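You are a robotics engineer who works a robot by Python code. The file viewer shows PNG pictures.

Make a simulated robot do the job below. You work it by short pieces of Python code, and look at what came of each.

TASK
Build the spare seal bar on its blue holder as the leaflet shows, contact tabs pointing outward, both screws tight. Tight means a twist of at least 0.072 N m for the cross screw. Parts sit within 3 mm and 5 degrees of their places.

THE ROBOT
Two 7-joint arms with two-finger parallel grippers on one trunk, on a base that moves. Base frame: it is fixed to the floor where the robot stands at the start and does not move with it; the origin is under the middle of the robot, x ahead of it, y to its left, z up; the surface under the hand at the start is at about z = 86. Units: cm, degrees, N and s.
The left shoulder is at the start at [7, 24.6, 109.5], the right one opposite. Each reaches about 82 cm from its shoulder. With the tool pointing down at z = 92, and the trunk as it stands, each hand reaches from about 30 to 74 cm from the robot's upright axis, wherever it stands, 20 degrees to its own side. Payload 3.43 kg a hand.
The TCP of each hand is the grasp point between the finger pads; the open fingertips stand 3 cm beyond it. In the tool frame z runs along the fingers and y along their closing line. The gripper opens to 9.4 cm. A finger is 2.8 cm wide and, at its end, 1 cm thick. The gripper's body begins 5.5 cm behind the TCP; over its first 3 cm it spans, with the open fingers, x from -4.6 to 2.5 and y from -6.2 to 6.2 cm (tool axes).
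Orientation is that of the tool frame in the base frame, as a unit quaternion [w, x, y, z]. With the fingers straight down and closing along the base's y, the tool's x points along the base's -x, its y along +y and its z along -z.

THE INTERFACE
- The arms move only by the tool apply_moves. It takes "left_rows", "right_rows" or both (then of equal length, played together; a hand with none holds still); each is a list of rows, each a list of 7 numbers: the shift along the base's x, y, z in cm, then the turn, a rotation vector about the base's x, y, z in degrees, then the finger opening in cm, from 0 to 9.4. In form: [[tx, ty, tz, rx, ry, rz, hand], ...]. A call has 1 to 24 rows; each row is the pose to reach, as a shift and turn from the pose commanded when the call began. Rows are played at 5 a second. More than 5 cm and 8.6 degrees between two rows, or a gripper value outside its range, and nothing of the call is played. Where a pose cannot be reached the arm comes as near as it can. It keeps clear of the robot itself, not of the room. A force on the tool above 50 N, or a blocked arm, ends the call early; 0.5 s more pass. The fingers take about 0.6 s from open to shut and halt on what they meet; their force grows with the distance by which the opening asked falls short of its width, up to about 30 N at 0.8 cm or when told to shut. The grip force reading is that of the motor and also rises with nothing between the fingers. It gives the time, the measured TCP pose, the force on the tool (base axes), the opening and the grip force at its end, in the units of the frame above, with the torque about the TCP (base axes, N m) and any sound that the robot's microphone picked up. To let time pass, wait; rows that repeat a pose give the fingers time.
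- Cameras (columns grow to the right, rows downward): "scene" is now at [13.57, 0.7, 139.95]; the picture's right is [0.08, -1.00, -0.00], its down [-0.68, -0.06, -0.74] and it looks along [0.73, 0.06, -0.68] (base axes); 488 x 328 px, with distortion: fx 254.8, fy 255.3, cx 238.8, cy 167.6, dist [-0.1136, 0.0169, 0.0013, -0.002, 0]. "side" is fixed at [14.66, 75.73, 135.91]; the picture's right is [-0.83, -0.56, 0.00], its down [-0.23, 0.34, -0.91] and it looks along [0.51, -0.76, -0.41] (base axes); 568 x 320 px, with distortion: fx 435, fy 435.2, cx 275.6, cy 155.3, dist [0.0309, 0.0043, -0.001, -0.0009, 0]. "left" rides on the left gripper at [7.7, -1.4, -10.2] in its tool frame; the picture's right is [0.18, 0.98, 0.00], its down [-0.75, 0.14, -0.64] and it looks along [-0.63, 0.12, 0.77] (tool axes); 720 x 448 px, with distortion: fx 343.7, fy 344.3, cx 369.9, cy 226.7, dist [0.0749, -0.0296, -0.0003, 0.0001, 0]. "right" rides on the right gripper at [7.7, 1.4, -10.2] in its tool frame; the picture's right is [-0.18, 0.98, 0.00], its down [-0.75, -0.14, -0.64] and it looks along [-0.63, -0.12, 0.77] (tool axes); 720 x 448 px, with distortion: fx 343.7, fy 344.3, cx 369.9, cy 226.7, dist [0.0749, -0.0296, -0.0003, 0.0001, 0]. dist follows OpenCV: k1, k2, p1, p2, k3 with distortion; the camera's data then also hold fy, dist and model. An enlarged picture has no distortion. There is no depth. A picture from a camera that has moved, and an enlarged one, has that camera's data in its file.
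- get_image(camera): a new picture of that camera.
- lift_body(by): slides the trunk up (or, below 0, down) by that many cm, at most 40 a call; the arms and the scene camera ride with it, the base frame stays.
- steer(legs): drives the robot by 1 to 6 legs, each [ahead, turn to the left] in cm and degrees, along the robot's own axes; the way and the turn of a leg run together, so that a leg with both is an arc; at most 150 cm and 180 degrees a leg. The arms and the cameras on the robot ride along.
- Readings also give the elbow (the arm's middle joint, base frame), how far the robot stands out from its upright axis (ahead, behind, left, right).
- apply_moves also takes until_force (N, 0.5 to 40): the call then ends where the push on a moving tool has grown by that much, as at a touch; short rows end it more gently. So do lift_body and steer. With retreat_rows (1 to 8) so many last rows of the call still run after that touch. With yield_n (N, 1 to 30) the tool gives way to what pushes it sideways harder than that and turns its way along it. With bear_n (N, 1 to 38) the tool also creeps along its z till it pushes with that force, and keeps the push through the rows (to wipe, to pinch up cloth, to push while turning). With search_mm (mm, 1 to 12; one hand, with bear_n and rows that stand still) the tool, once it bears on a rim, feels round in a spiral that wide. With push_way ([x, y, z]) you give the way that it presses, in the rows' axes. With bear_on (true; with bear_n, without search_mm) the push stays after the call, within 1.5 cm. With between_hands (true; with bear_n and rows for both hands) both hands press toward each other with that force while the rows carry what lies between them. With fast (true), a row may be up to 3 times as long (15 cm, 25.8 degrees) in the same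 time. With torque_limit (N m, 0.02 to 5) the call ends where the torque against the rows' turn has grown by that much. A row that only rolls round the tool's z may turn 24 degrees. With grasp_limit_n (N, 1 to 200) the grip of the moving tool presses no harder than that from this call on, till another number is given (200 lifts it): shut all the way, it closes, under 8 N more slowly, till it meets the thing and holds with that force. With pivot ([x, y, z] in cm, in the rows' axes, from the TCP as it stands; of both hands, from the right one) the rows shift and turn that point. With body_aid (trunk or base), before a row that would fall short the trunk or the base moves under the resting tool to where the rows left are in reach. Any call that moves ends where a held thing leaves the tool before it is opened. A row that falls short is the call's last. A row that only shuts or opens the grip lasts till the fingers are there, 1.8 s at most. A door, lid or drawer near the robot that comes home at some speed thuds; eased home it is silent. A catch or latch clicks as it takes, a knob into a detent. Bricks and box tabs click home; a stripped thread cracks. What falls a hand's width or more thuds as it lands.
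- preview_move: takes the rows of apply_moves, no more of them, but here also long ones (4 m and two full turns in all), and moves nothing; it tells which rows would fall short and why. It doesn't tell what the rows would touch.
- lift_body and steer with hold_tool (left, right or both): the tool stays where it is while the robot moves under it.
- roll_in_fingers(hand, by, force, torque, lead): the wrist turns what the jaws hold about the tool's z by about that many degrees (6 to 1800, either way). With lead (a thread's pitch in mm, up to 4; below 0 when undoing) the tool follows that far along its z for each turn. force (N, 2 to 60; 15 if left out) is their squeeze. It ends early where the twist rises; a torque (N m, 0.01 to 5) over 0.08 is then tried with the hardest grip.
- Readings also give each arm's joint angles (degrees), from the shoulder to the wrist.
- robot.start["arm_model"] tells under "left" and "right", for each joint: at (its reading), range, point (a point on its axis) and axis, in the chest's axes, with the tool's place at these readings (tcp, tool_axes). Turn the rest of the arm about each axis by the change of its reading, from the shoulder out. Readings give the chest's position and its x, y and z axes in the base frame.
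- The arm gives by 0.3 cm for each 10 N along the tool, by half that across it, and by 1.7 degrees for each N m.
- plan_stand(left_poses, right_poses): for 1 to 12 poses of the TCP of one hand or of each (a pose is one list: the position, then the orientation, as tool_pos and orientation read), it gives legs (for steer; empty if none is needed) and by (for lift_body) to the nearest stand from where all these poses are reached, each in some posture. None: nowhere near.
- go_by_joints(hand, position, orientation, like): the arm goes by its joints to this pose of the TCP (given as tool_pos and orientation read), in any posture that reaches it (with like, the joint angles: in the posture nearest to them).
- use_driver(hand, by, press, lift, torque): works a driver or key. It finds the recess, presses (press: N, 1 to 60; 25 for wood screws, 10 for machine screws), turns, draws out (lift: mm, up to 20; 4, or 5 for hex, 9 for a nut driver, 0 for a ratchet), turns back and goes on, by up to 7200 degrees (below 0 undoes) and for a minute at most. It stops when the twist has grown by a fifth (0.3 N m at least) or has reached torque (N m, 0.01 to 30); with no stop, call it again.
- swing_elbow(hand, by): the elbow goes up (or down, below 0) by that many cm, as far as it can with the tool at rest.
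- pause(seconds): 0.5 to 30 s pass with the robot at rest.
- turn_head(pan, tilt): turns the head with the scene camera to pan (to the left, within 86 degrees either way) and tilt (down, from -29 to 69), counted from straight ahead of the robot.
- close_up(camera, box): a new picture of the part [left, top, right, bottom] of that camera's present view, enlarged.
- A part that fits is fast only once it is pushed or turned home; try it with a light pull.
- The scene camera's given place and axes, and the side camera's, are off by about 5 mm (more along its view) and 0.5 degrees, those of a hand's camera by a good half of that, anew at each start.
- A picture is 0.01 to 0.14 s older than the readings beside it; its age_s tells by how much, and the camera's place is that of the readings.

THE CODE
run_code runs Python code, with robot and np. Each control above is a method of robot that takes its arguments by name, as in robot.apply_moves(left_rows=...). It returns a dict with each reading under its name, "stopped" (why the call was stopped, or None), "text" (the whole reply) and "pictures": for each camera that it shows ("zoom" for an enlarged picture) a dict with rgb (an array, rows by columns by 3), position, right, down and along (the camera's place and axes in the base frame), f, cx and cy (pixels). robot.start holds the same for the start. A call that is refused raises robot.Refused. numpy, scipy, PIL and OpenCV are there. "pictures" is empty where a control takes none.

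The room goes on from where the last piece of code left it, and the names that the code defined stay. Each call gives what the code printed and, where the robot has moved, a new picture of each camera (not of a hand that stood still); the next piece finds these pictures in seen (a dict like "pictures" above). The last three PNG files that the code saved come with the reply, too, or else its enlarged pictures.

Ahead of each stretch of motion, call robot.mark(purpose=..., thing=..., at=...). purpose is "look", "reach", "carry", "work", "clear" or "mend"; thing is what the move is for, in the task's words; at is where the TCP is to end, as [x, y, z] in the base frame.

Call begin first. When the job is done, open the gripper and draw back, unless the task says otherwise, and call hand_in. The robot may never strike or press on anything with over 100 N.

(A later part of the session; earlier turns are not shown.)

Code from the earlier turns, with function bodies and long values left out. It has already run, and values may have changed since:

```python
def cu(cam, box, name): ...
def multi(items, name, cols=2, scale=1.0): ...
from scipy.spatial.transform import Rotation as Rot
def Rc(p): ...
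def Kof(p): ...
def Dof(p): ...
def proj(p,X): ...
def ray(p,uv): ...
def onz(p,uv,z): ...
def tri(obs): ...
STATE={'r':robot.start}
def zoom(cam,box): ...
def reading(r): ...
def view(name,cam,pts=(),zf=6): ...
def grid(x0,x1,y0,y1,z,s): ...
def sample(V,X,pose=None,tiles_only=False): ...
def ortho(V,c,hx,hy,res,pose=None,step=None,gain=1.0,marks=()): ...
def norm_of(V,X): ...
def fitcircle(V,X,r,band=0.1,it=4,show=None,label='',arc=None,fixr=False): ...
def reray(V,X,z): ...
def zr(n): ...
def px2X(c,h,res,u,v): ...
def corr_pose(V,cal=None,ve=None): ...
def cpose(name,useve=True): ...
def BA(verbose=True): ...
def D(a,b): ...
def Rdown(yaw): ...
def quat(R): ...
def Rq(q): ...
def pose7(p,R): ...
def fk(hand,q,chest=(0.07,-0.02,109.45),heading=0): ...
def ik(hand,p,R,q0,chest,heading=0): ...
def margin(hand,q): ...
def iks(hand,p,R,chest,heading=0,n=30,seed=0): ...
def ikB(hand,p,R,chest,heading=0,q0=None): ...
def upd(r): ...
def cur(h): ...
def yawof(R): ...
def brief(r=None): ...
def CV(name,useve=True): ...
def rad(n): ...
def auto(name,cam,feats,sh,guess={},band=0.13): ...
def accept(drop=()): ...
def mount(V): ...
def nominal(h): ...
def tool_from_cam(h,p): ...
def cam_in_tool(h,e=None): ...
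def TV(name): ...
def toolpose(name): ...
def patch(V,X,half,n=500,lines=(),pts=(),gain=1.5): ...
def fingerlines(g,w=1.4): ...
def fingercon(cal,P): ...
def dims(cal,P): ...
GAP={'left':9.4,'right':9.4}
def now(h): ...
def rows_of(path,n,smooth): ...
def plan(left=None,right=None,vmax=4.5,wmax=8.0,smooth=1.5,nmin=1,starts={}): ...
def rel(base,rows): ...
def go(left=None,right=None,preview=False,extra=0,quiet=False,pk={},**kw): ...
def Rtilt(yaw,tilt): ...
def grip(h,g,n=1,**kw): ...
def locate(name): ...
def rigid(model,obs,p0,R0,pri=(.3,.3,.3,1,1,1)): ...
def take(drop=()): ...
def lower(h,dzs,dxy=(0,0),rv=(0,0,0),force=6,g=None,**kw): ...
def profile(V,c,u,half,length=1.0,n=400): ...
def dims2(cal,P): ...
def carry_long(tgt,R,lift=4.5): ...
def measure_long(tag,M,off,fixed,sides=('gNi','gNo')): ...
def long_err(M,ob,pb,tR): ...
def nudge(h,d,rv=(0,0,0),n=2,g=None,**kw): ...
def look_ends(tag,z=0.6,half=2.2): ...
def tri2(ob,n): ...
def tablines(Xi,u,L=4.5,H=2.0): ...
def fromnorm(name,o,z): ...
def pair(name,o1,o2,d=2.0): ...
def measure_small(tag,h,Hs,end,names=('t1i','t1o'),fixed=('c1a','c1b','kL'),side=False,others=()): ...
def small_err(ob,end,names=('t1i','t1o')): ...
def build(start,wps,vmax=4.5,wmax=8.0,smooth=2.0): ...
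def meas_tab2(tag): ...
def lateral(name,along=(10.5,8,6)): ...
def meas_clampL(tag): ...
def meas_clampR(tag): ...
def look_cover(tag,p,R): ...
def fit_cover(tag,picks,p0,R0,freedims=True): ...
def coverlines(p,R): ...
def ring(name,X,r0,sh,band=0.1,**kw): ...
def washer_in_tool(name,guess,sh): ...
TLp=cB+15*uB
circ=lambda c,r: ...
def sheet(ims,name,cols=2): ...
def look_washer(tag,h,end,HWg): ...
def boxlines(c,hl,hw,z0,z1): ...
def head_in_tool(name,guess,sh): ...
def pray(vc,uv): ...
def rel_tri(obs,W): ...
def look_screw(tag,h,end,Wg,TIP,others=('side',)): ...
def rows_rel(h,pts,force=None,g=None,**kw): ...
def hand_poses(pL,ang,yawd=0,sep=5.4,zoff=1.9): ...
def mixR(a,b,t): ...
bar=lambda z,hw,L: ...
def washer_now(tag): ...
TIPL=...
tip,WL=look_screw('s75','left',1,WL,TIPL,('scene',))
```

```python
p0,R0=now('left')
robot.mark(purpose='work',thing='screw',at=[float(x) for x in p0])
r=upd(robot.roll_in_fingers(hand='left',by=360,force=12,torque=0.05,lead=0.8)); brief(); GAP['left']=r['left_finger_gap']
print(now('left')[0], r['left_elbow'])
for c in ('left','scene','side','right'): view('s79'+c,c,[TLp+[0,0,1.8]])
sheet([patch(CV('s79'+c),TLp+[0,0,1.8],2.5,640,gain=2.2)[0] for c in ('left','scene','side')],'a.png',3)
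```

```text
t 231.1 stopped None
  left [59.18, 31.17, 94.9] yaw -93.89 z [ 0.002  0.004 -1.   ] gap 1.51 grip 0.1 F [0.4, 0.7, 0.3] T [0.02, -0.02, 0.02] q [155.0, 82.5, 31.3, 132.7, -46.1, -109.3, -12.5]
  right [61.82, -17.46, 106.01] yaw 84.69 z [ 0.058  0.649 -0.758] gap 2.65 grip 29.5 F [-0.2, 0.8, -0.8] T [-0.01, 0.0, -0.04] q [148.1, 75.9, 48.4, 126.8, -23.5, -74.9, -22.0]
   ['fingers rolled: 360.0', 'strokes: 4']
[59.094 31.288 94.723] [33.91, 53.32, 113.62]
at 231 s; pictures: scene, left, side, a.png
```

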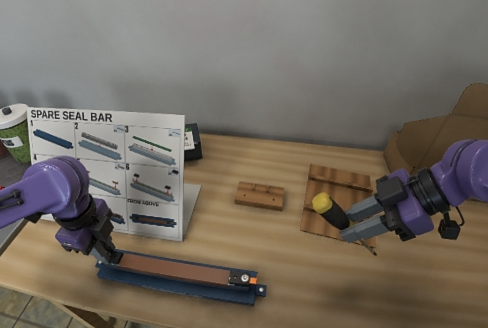

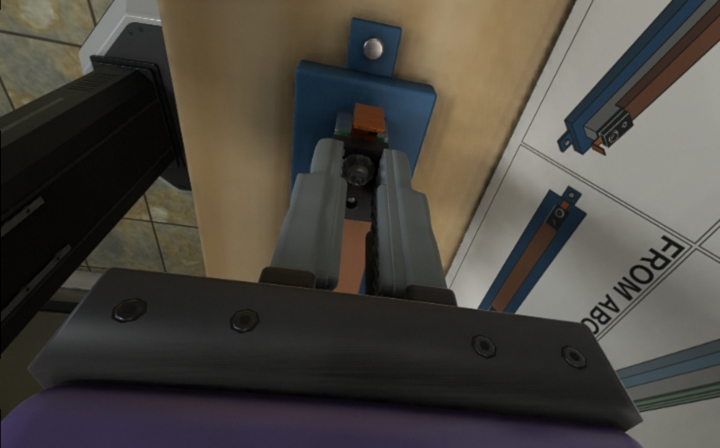

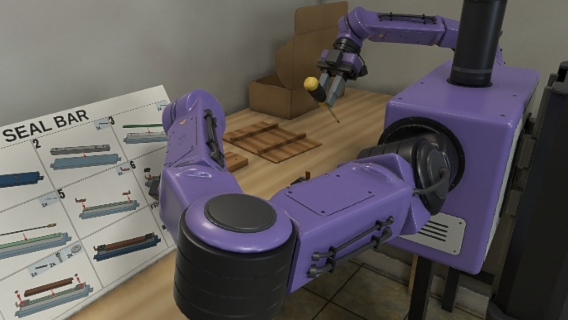

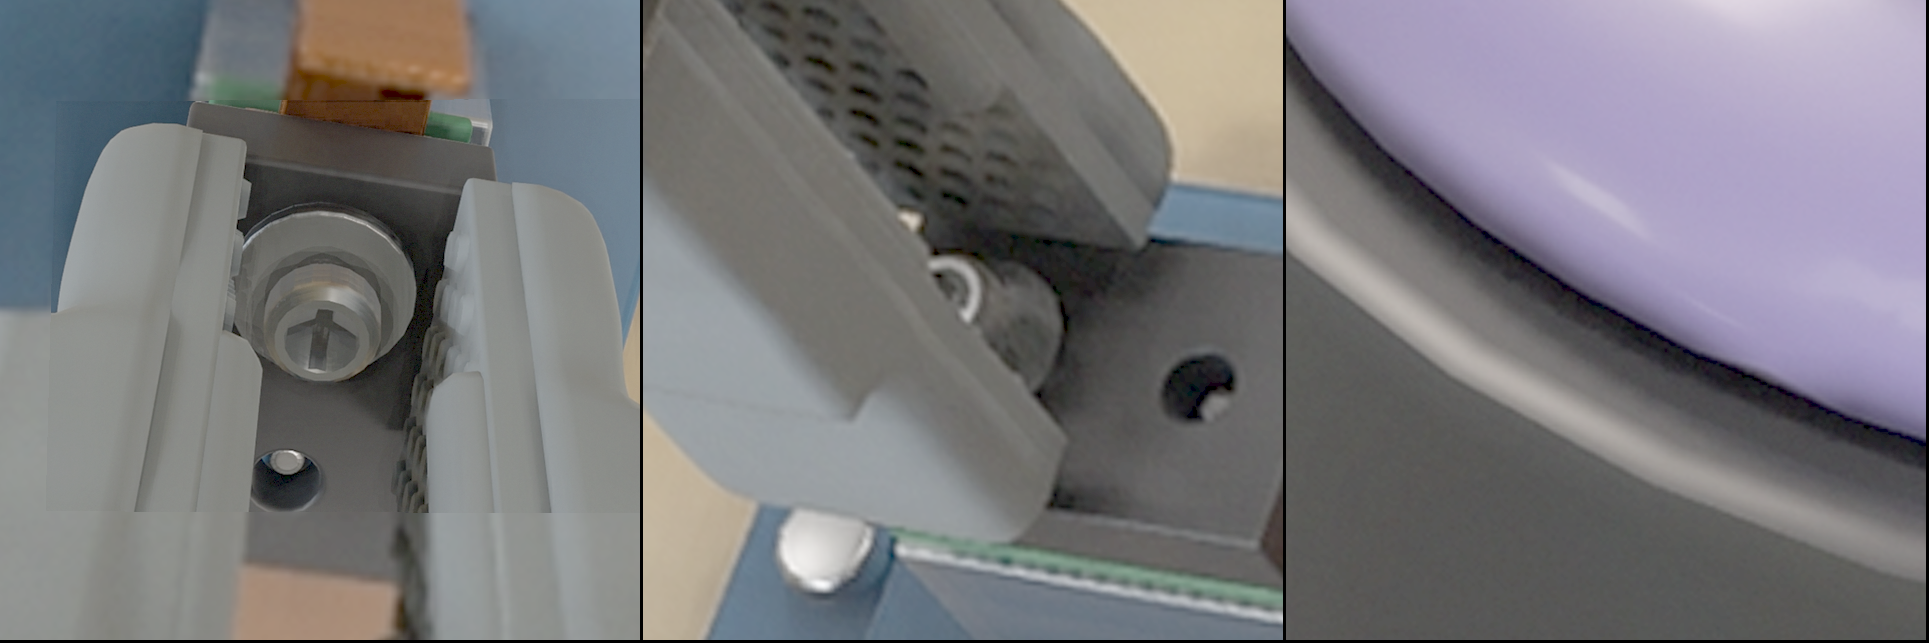

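```python
view('s79right','right',[])
tpR,tRR=toolpose('s79right')
a=np.radians(4.4); dT=np.array([np.cos(a),0,np.sin(a)]); oT=np.array([0,0,2.15])
dW=tRR.apply(dT); oW=tpR+tRR.apply(oT)
pts=[oW+s*dW for s in (-9,-6,-3,0,3,6,9,10.8)]
for c in ('scene','side','right'): view('s79'+c,c,pts)
PS=patch(CV('s79scene'),oW+1*dW,11.5,950,gain=1.8,pts=[oW-9*dW,oW+1.4*dW,oW+10.8*dW]); PD=patch(CV('s79side'),oW+1*dW,11.5,950,gain=1.8,pts=[oW-9*dW,oW+1.4*dW,oW+10.8*dW])
sheet([PS[0],PD[0]],'a.png',2)
sheet([patch(CV('s79right'),oW+3*dW,4,900,gain=2,lines=[[oW+1.4*dW,oW+10.8*dW]],pts=[oW+1.4*dW])[0]],'b.png',1)
print(oW,dW)
```

```text
[ 61.92  -16.113 104.378] [-0.069 -0.703 -0.708]
at 231 s; pictures: a.png, b.png
```

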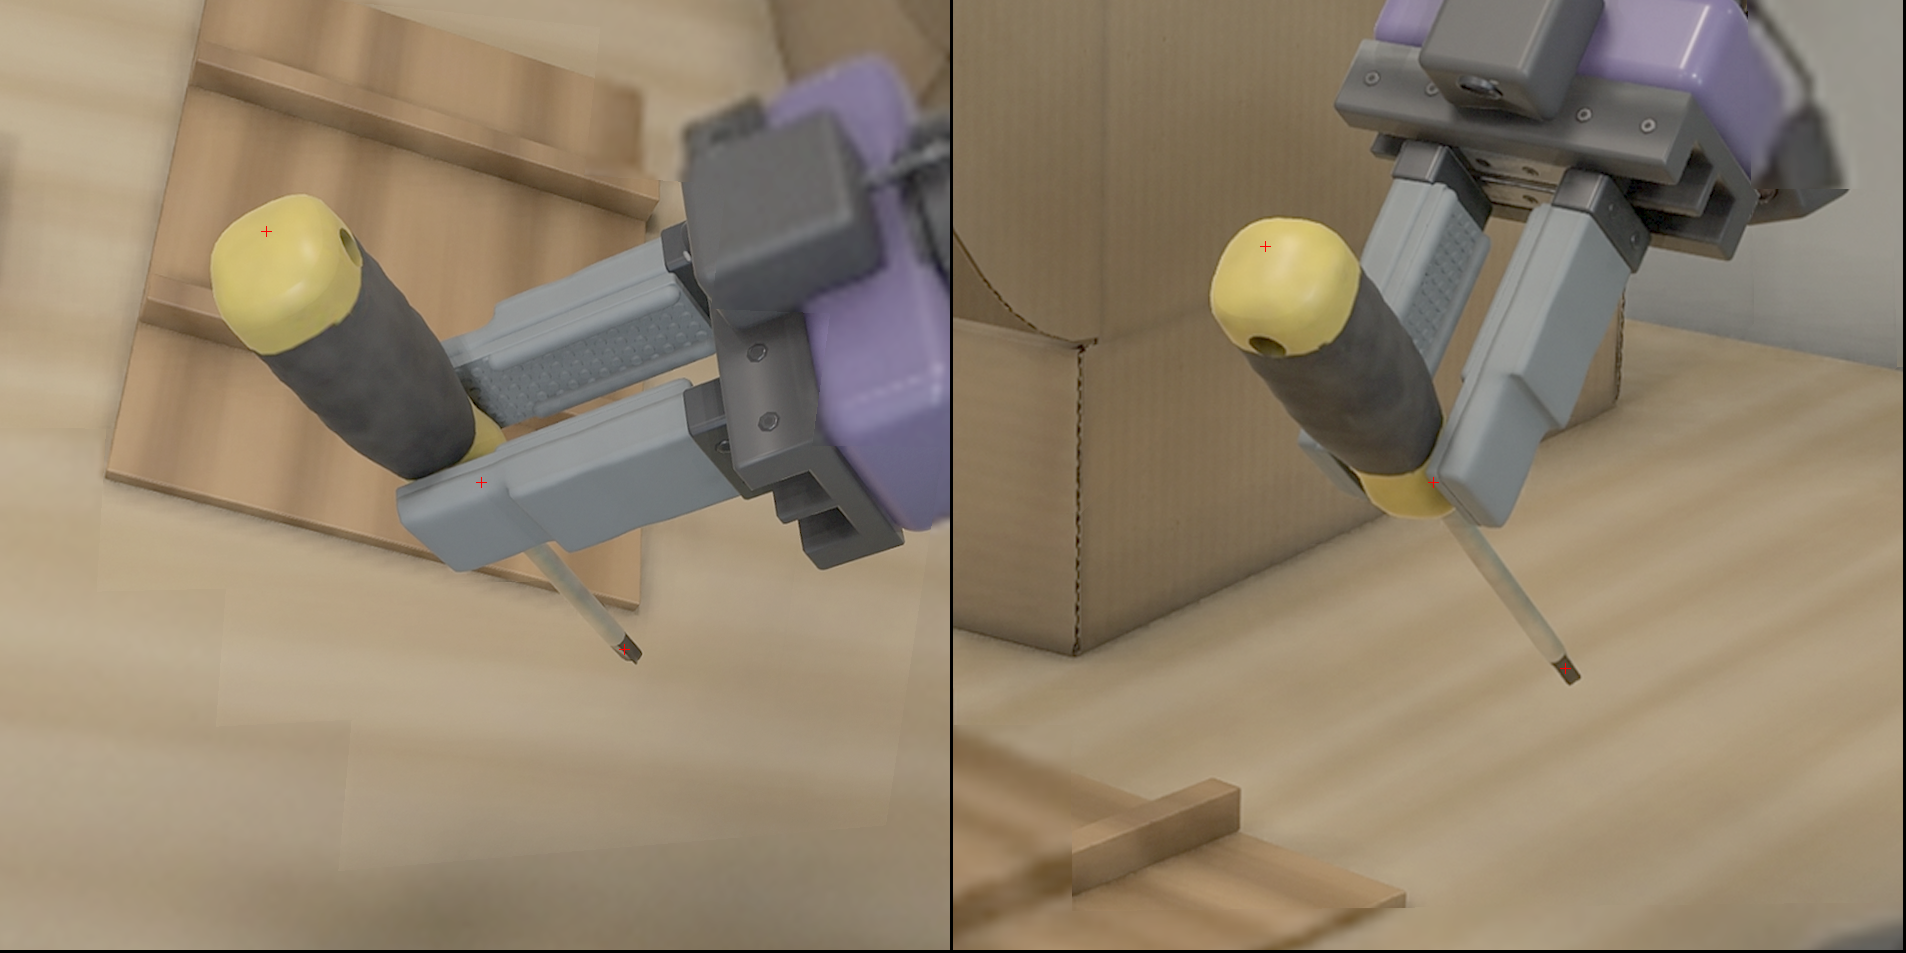

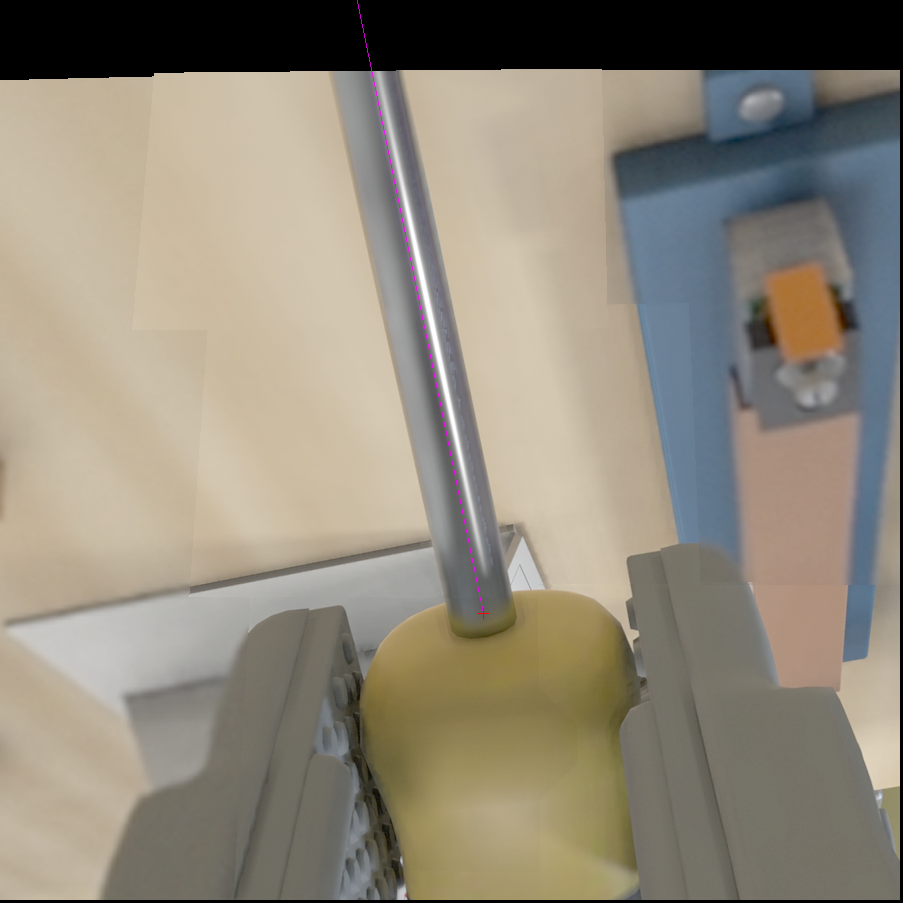

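```python
tipW,res=rel_tri([(PS[1],None,(637,662),1),(PD[1],None,(623,684),1)],None); capW,res2=rel_tri([(PS[1],None,(287,273),1),(PD[1],None,(333,287),1)],None)
print('tip',tipW,res,tRR.inv().apply(tipW-tpR),'cap',capW,res2,tRR.inv().apply(capW-tpR))
d2=(tipW-capW)/np.linalg.norm(tipW-capW); print(d2,np.linalg.norm(tipW-capW),np.degrees(np.arccos(d2@dW)))
n_=tRR.apply([0,0,1]); n_=n_-dW*(n_@dW); n_/=np.linalg.norm(n_)
RLH=Rot.from_matrix(np.stack([n_,np.cross(dW,n_),dW],1))
p0,R0=now('left')
pre=oW-13.5*dW
robot.mark(purpose='reach',thing='screwdriver',at=[float(x) for x in oW-5.5*dW])
wl=[(p0+[0,0,1.2],R0,1.6,1.0),(p0+[0,-0.8,5],R0,2.0,2.5),(np.array([61.5,12,111]),mixR(R0,RLH,.6),4.2),(pre-2.5*dW+[0,1.5,-0.3],RLH,5.2,3.8),(pre,RLH,5.2,1.8)]
st,rows=go(left=wl,preview=True)
```

```text
tip [ 61.154 -24.373  96.103] [0.0024268642929089, 0.0024268642929228695] [11.684 -0.044  3.017] cap [ 62.398 -10.506 109.673] [0.0086919468943874, 0.008691946894366236] [-7.719  0.069  1.803]
[-0.064 -0.713 -0.698] 19.44168687841877 0.8841925198977044
16 rows: every row is in reach
at 231 s; pictures: scene, side
```

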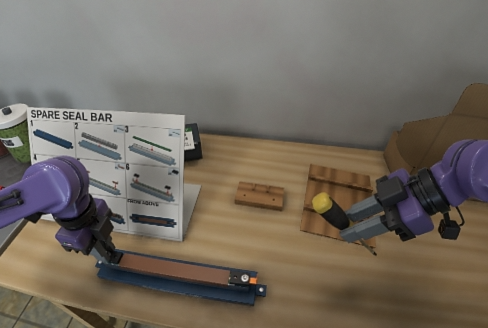

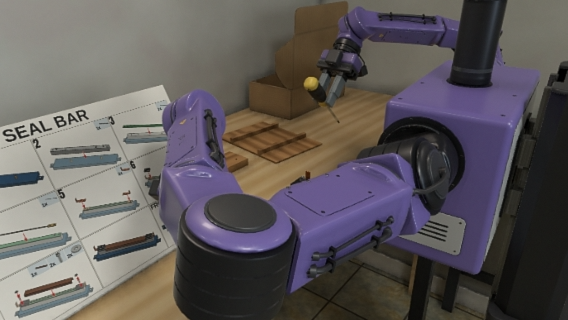

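```python
dW=d2.copy(); oW=capW+dW*((tpR-capW)@dW); print(oW,(capW-oW)@dW,(tipW-oW)@dW)
n_=tRR.apply([0,0,1]); n_=n_-dW*(n_@dW); n_/=np.linalg.norm(n_)
RLH=Rot.from_matrix(np.stack([n_,np.cross(dW,n_),dW],1))
pre=oW-13.5*dW
wl=[(p0+[0,0,1.2],R0,1.6,1.0),(p0+[0,-0.8,5],R0,2.0,2.5),(np.array([61.5,12,111]),mixR(R0,RLH,.6),4.2),(pre-2.5*dW+[0,1.5,-0.3],RLH,5.2,3.8),(pre,RLH,5.2,1.8)]
r=go(left=wl)
pts=[oW+s*dW for s in (-12,-9,-6,-3,0,3,6,9,11.5)]
for c in ('left','scene','side'): view('s80'+c,c,pts)
tp,tR=toolpose('s80left')
axl=[[tp+tR.apply([0,0,2]),tp+tR.apply([0,0,25])]]
sheet([patch(CV('s80left'),oW-4*dW,8,950,gain=2,lines=axl,pts=[capW,tipW])[0],patch(CV('s80scene'),oW-5*dW,11,950,gain=1.8,lines=axl,pts=[capW,tipW])[0]],'a.png',2)
```

```text
[ 61.912 -15.921 104.374] -7.591669177374086 11.850017701044687
t 235.0 stopped None
  left [62.62, -6.67, 113.92] yaw -95.31 z [-0.065 -0.714 -0.697] gap 5.18 grip 0.2 F [0.0, -0.4, -0.1] T [0.02, -0.01, -0.01] q [132.2, 31.1, 73.3, 105.8, -13.4, -56.2, -22.4]
  right [61.83, -17.46, 106.0] yaw 84.69 z [ 0.058  0.649 -0.758] gap 2.65 grip 29.5 F [1.0, -0.2, -0.7] T [-0.01, -0.02, 0.01] q [148.0, 76.0, 48.3, 126.9, -23.6, -74.8, -22.1]
   ["left joints allow a turn about the tool's z of: [200.0, -240.0]"]
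   left 16 rows; at [ 62.552  -6.507 113.963] yaw -95.22 miss [-0.224 -0.216  0.167] [-0.095  0.005 -0.145]
at 235 s; pictures: scene, left, side, a.png
```

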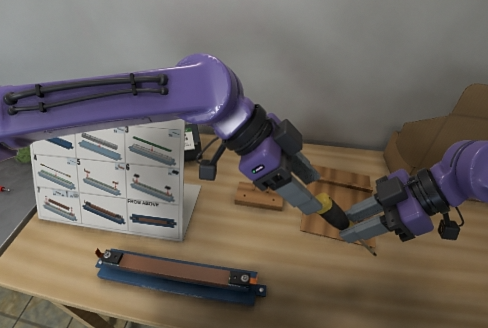

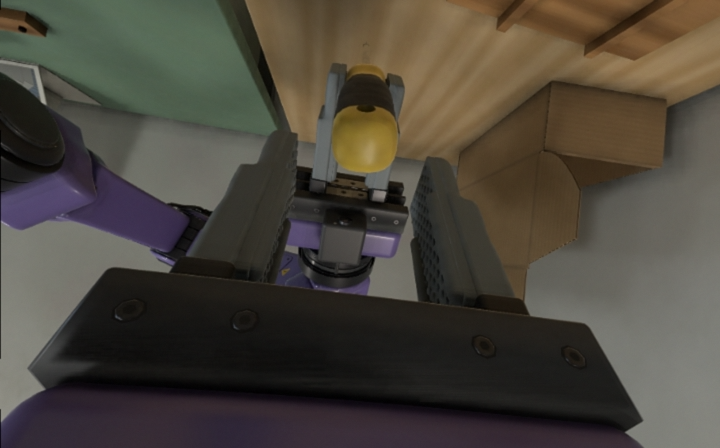

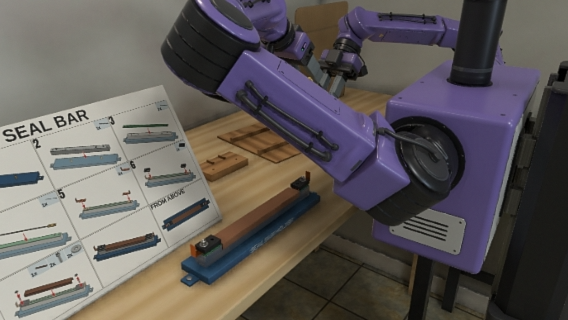

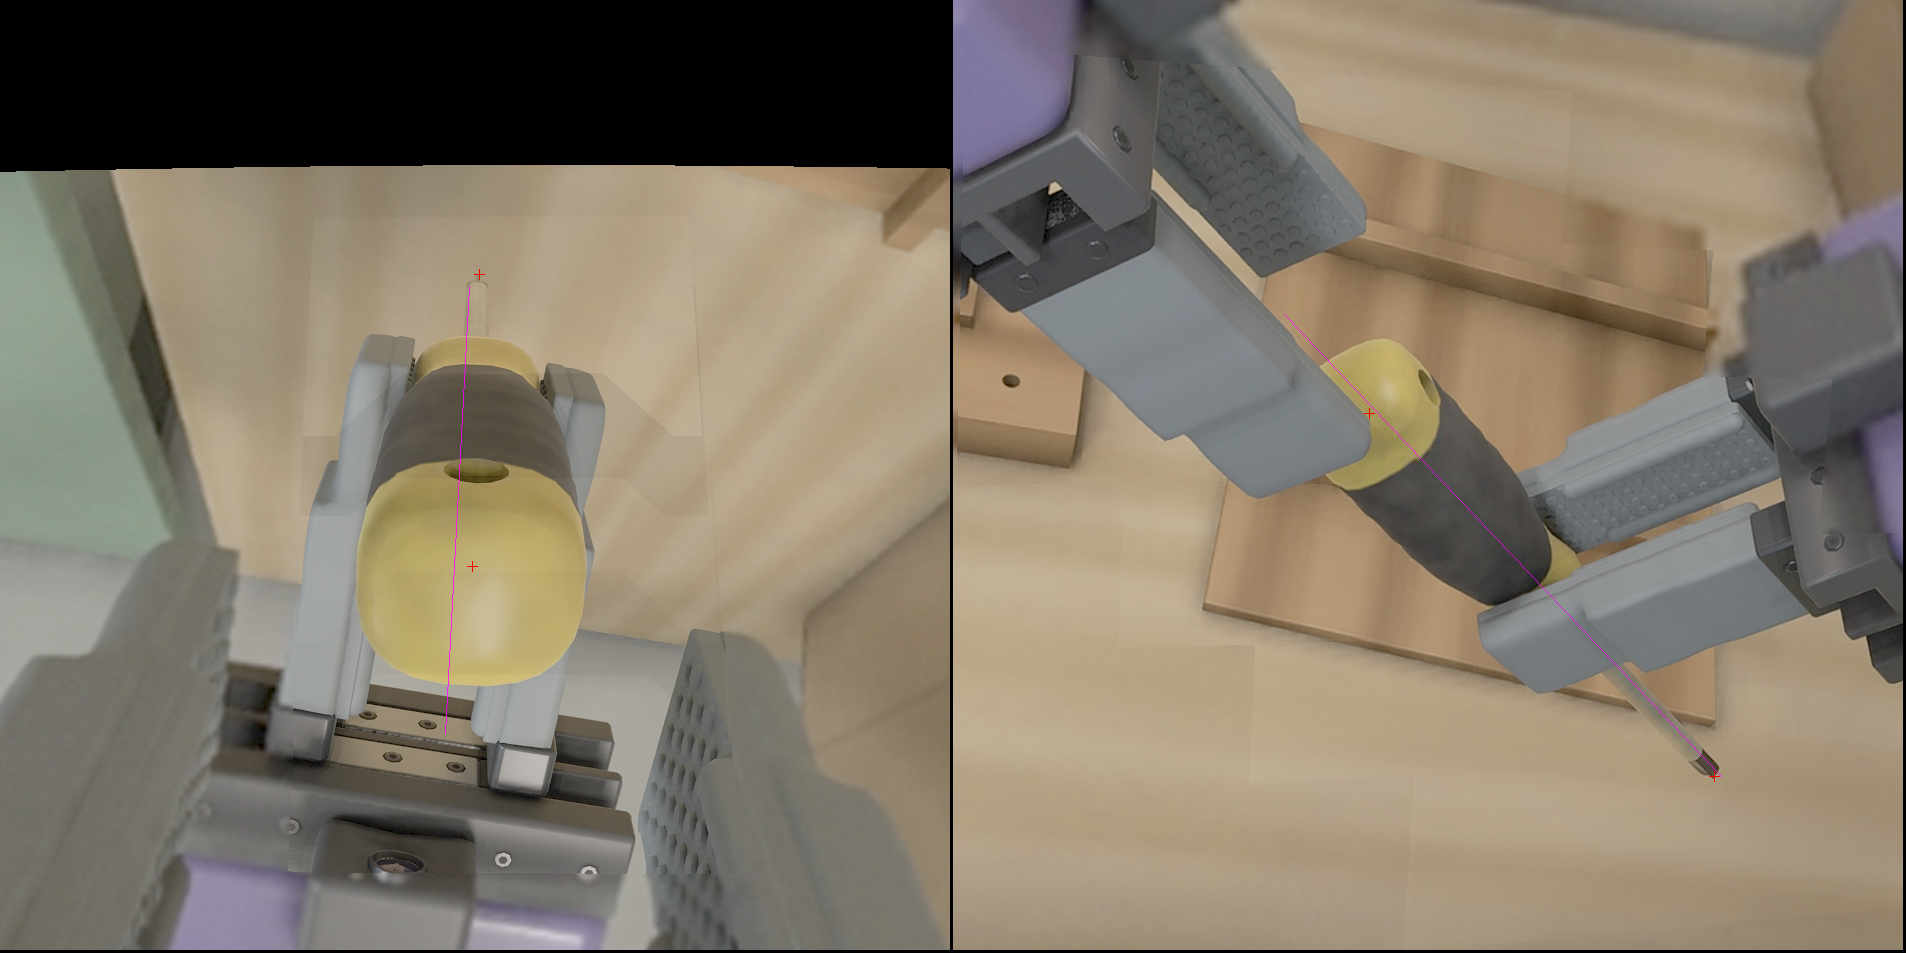

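```python
PL_=patch(CV('s80left'),oW-4*dW,8,950)
tip2,res=rel_tri([(PS[1],None,(637,662),1),(PD[1],None,(623,684),0.5),(PL_[1],None,(477,280),2)],None); print(tip2-tipW,res)
T=TV('s80left'); capT=tR.inv().apply(capW-tp); print('cap in left tool',capT,'tip',tR.inv().apply(tip2-tp))
def sup(c,a,n,rot,k=73):
    t=np.linspace(0,2*np.pi,k); rr=a/(np.abs(np.cos(t))**n+np.abs(np.sin(t))**n)**(1/n); t=t+np.radians(rot)
    return c+np.c_[rr*np.cos(t),rr*np.sin(t),0*t]
ims=[]
for rot in (0,-8):
    ims.append(patch(T,capT,2.6,640,gain=2,lines=[sup(capT+[0,0,0.55],1.63,3,rot),sup(capT+[0,0,-0.4],1.6,3,rot),[capT+[0,0,.3],capT+[1.65*np.cos(np.radians(rot)),1.65*np.sin(np.radians(rot)),.3]]])[0])
ims.append(ortho(T,capT+[0,0,0.55],2.5,2.5,0.008,step=0.5,gain=2,marks=[capT]))
sheet(ims,'a.png',3)
```

```text
[-0.062  0.05   0.165] [0.042400896098278455, 0.13533374225773348, 0.05195678024131182]
cap in left tool [0.293 0.214 5.855] tip [ 0.238  0.183 25.151]
at 235 s; pictures: a.png
```

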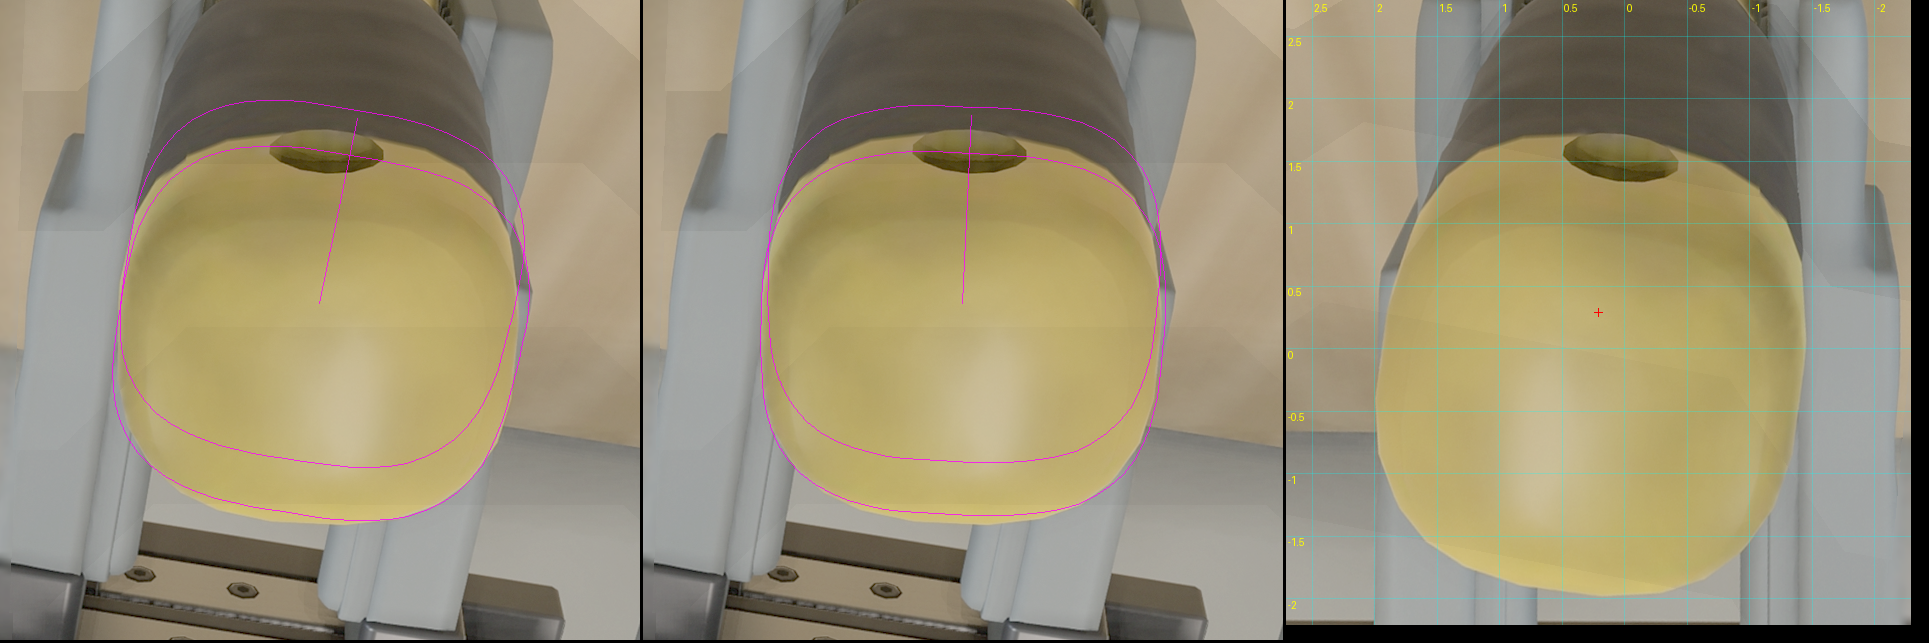

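```python
Rg=tR*Rot.from_euler('z',-7,degrees=True)
pg=tp+tR.apply([0.23,0.2,5.855+2.1])
st={'left':(tp,tR)}
wl=[(tp+tR.apply([0.23,0.2,2.2]),Rg,5.0,1.6),(tp+tR.apply([0.23,0.2,6.8]),Rg,4.6,1.8),(pg,Rg,4.3,0.7)]
r=go(left=wl,pk=dict(starts=st))
for c in ('left','scene','right'): view('s81'+c,c,pts)
tp,tR=toolpose('s81left')
axl=[[tp+tR.apply([0,0,-3]),tp+tR.apply([0,0,17.2])]]
PL2=patch(CV('s81left'),oW-4*dW,6,950,gain=2,lines=axl,pts=[capW,tip2])
sheet([PL2[0],patch(CV('s81scene'),oW-3*dW,11,950,gain=1.8,lines=axl,pts=[capW,tip2])[0]],'a.png',2)
print(tR.inv().apply(capW-tp),tR.inv().apply(tip2-tp))
```

```text
t 237.0 stopped None
  left [62.41, -11.93, 107.91] yaw -90.48 z [-0.066 -0.715 -0.696] gap 4.35 grip 0.0 F [-0.8, 0.2, -0.3] T [-0.01, 0.02, 0.01] q [129.2, 21.0, 69.1, 104.7, -17.5, -43.2, -19.7]
  right [61.82, -17.47, 106.01] yaw 84.69 z [ 0.058  0.649 -0.758] gap 2.65 grip 30.0 F [-0.3, -0.2, -0.2] T [0.03, 0.02, 0.02] q [148.0, 76.0, 48.3, 126.8, -23.6, -74.8, -22.1]
   ["left joints allow a turn about the tool's z of: [190.0, -250.0]"]
   left 8 rows; at [ 62.269 -11.921 107.814] yaw -90.34 miss [ 0.027  0.127 -0.441] [ 0.031 -0.191 -0.016]
[-0.339 -0.038 -2.315] [-0.402 -0.118 16.981]
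at 237 s; pictures: scene, left, side, a.png
```

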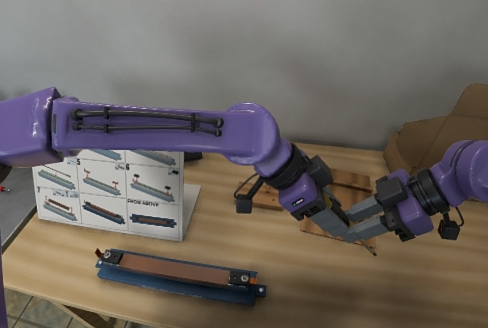

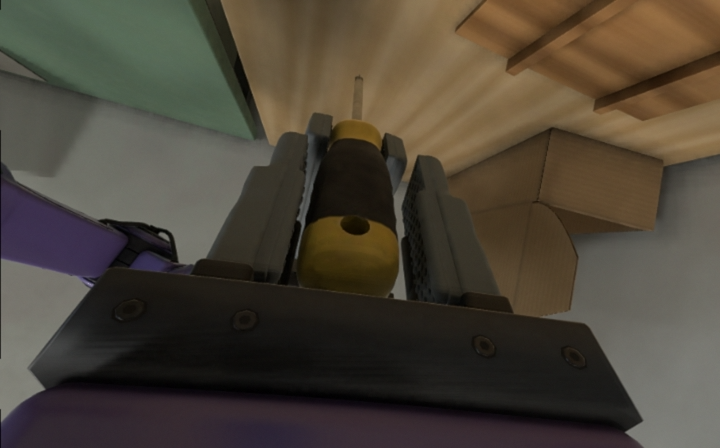

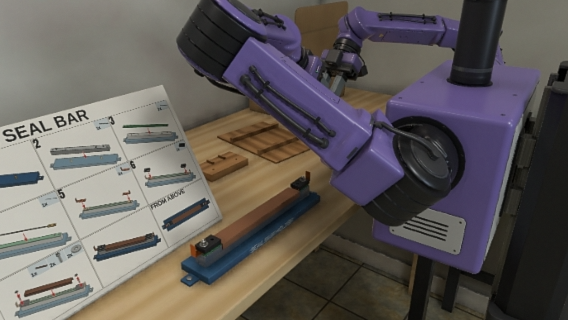

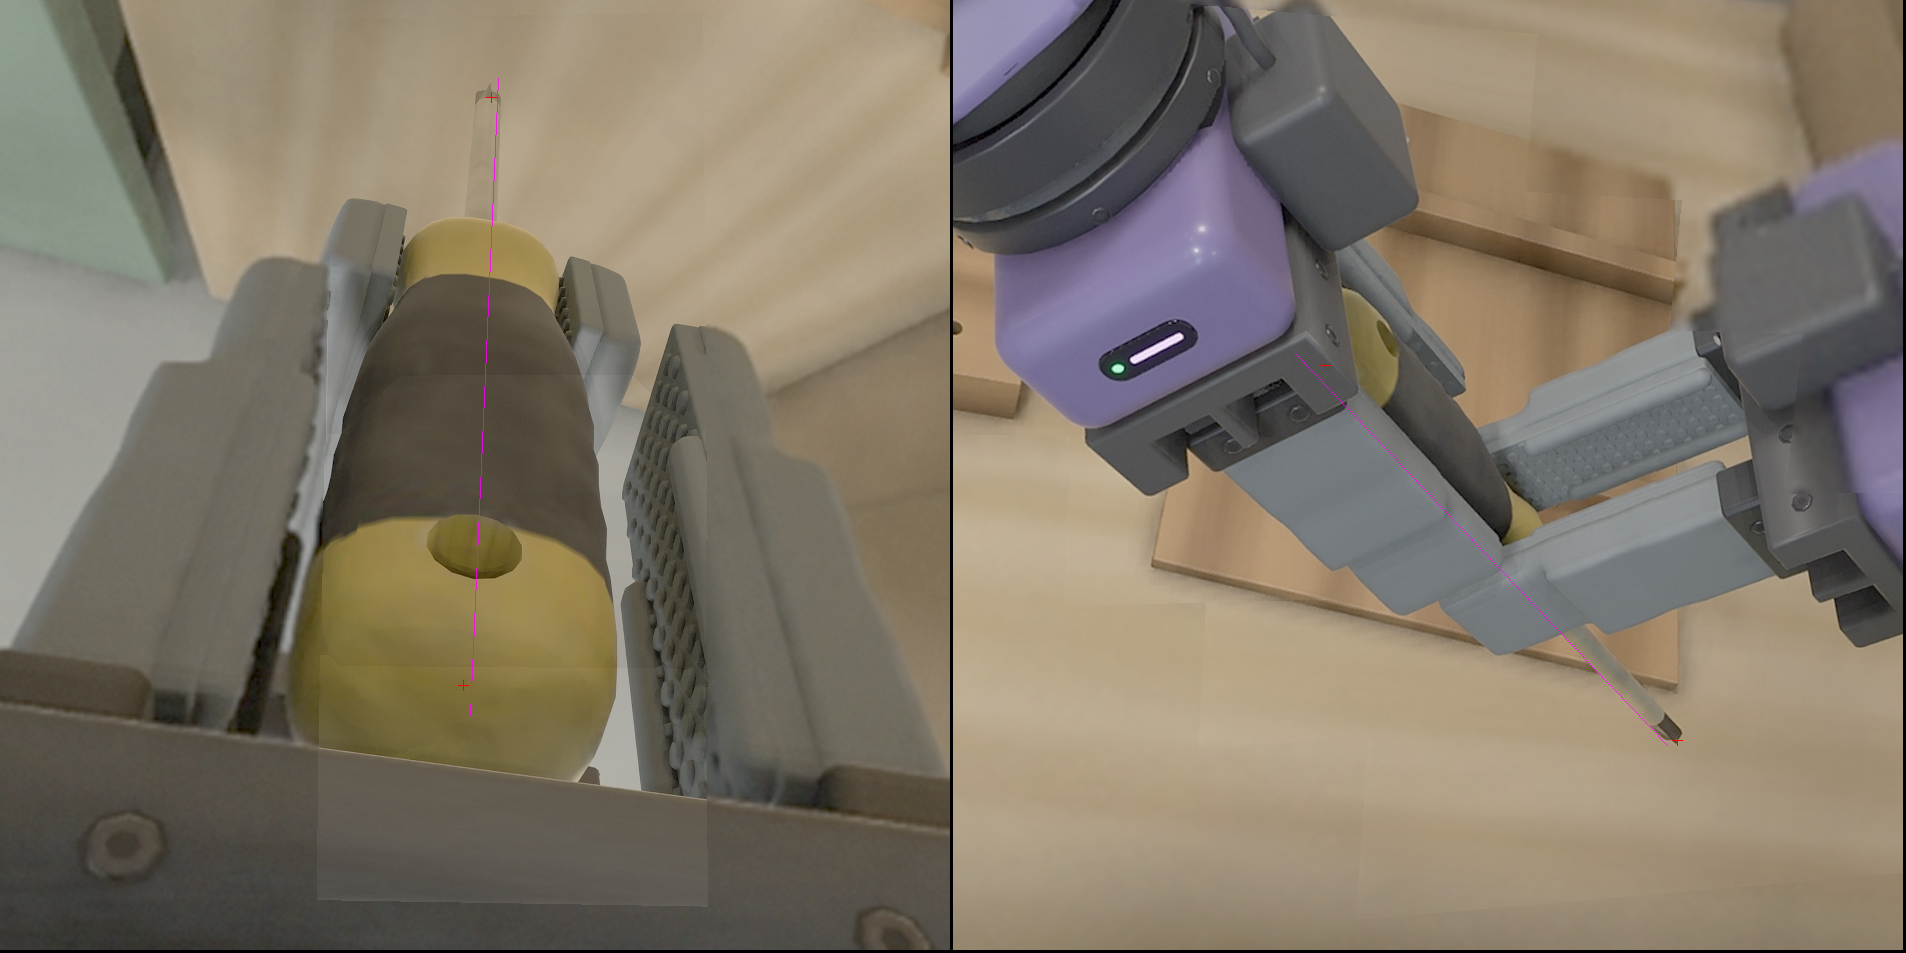

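```python
def pads(tp,tR,g,zt=3.07,hw=1.4):
    return [[tp+tR.apply(p) for p in ([hw,s*g/2,-2],[hw,s*g/2,zt],[-hw,s*g/2,zt],[-hw,s*g/2,-2])] for s in (-1,1)]
g=STATE['r']['left_finger_gap']
tpR,tRR=toolpose('s81right')
L=pads(tp,tR,g)+pads(tpR,tRR,2.65)
A=patch(CV('s81scene'),tp+tR.apply([0,0,2.5]),4,950,gain=2,lines=L)
B=patch(CV('s81left'),tp+tR.apply([0,0,3]),4,950,gain=2,lines=L)
sheet([A[0],B[0]],'a.png',2)
T=TV('s81left')
sheet([patch(T,np.array([0,0,17.]),1.5,600,gain=1.5,pts=[[0,0,17.]],lines=[circ(np.array([0,0,17.]),.3)])[0]],'b.png',1)
```

```text
at 237 s; pictures: a.png, b.png
```

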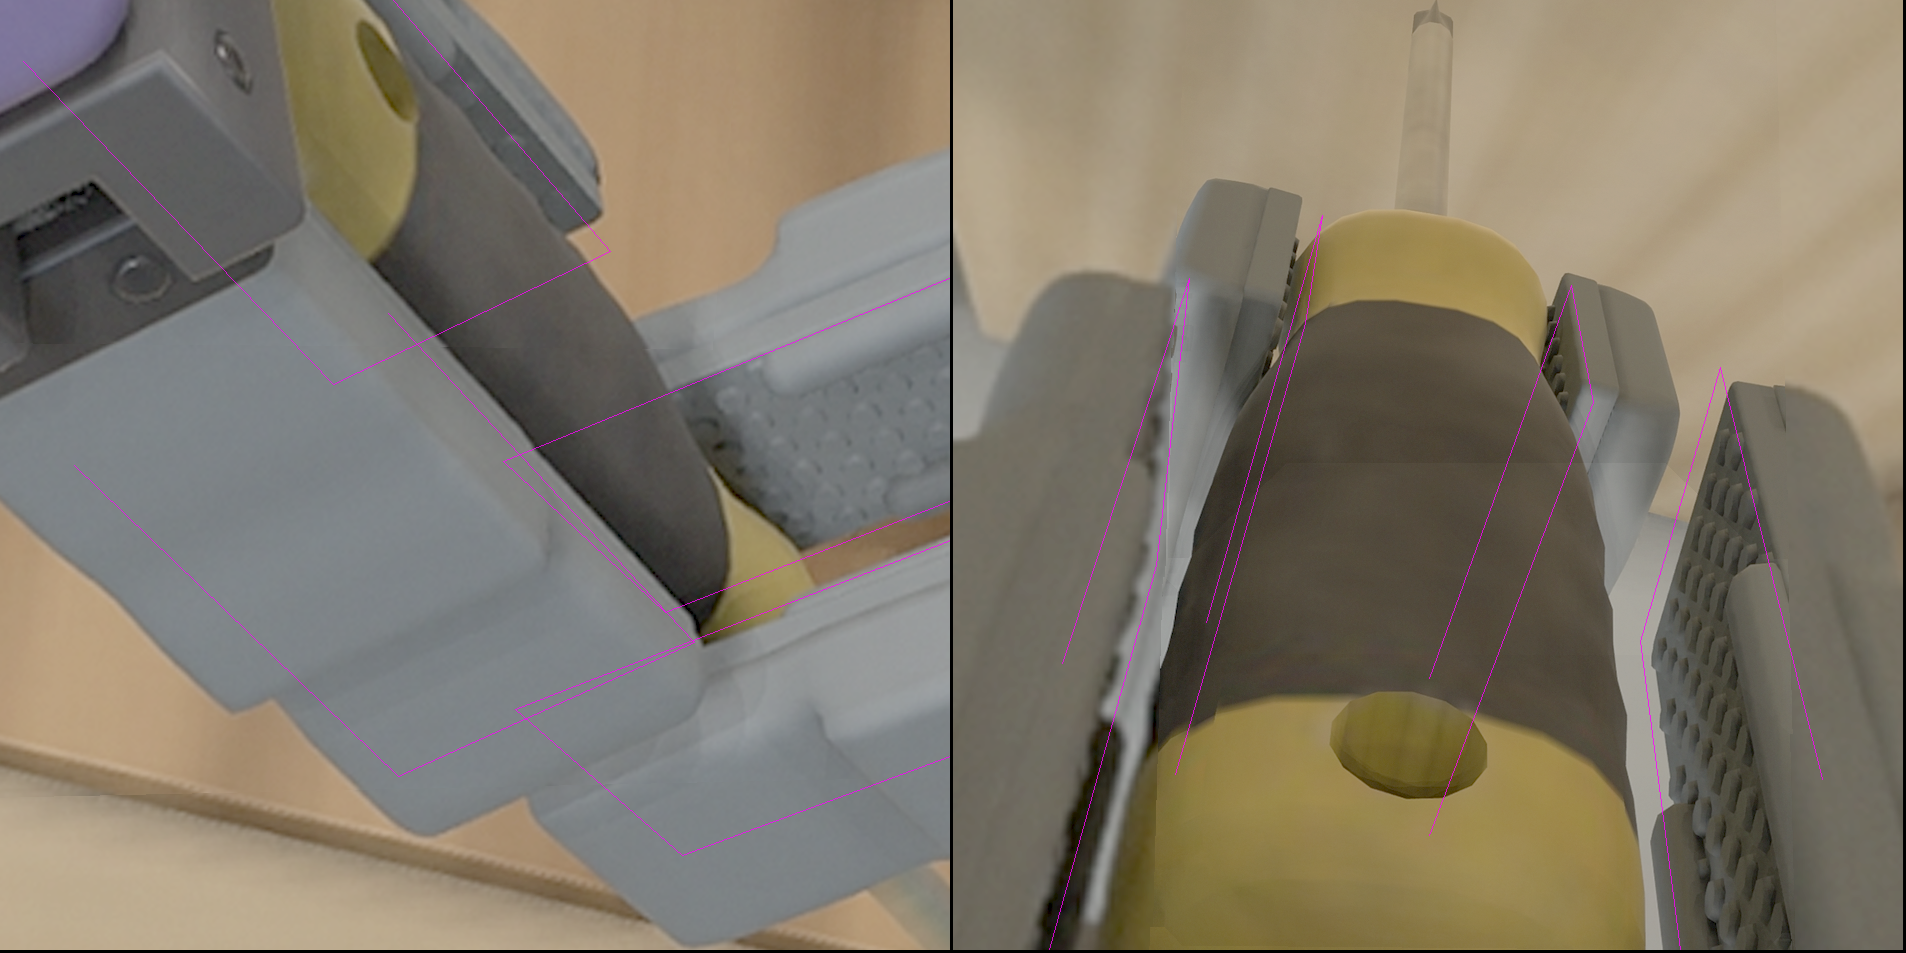

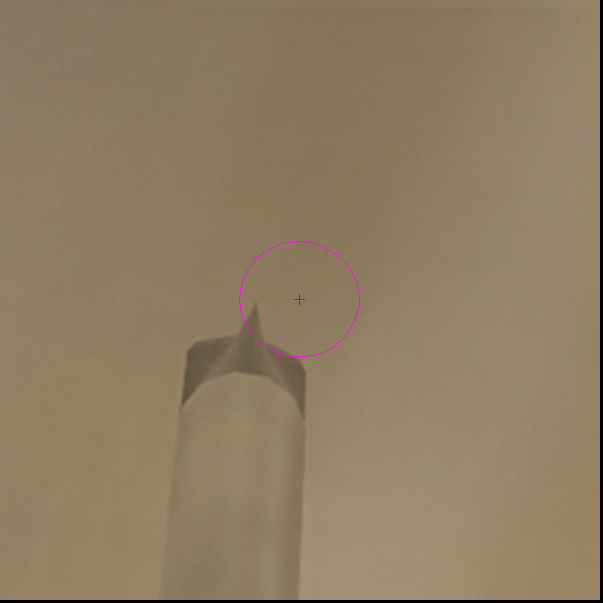

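```python
dv=tR.apply([-0.27,-0.22,-0.1]); print(dv)
r=nudge('left',dv,n=2)
def tipview(tag,z=17.1):
    view(tag+'left','left',[]); tp,tR=toolpose(tag+'left')
    P=[tp+tR.apply([0,0,s]) for s in (-2.5,0,3,7,12,17)]
    view(tag+'left','left',P); T=TV(tag+'left')
    return [patch(T,np.array([0,0,z]),1.5,600,gain=1.5,pts=[[0,0,z]],lines=[circ(np.array([0,0,z-.45]),.3)])[0],patch(T,np.array([0,0,0.]),5,600,gain=2,pts=[[0,0,-2.2],[1.63,0,-1.9]],lines=[[[0,0,-3],[0,0,z]],sup(np.array([0,0,-1.9]),1.63,2.7,0)])[0]]
ims=tipview('s82')
view('s82scene','scene',pts); tp,tR=toolpose('s82left')
ims.append(patch(CV('s82scene'),tp+tR.apply([0,0,9]),9,600,gain=2,lines=pads(tp,tR,4.35+.16,3.0)+[[tp,tp+tR.apply([0,0,17.1])]])[0])
sheet(ims,'a.png',3); print(tR.inv().apply(capW-tp),tR.inv().apply(tipW-tp))
```

```text
[-0.198 -0.116  0.281]
t 237.7 stopped None
  left [62.31, -12.18, 108.34] yaw -90.33 z [-0.065 -0.715 -0.696] gap 4.35 grip 0.1 F [0.0, 0.2, 0.8] T [0.0, -0.01, -0.01] q [129.7, 20.8, 69.3, 104.7, -17.2, -43.4, -19.2]
  right [61.81, -17.48, 106.01] yaw 84.69 z [ 0.058  0.649 -0.758] gap 2.65 grip 29.5 F [0.5, -0.6, -0.8] T [-0.01, 0.0, 0.01] q [148.0, 76.0, 48.3, 126.8, -23.6, -74.8, -22.1]
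   ["left joints allow a turn about the tool's z of: [200.0, -240.0]"]
   cam-based [ 62.132 -12.081 108.34 ] yaw -90.23 [-0.063 -0.715 -0.696]
[ 0.136  0.143 -2.071] [ 0.183  0.136 17.37 ]
at 238 s; pictures: scene, left, side, a.png
```

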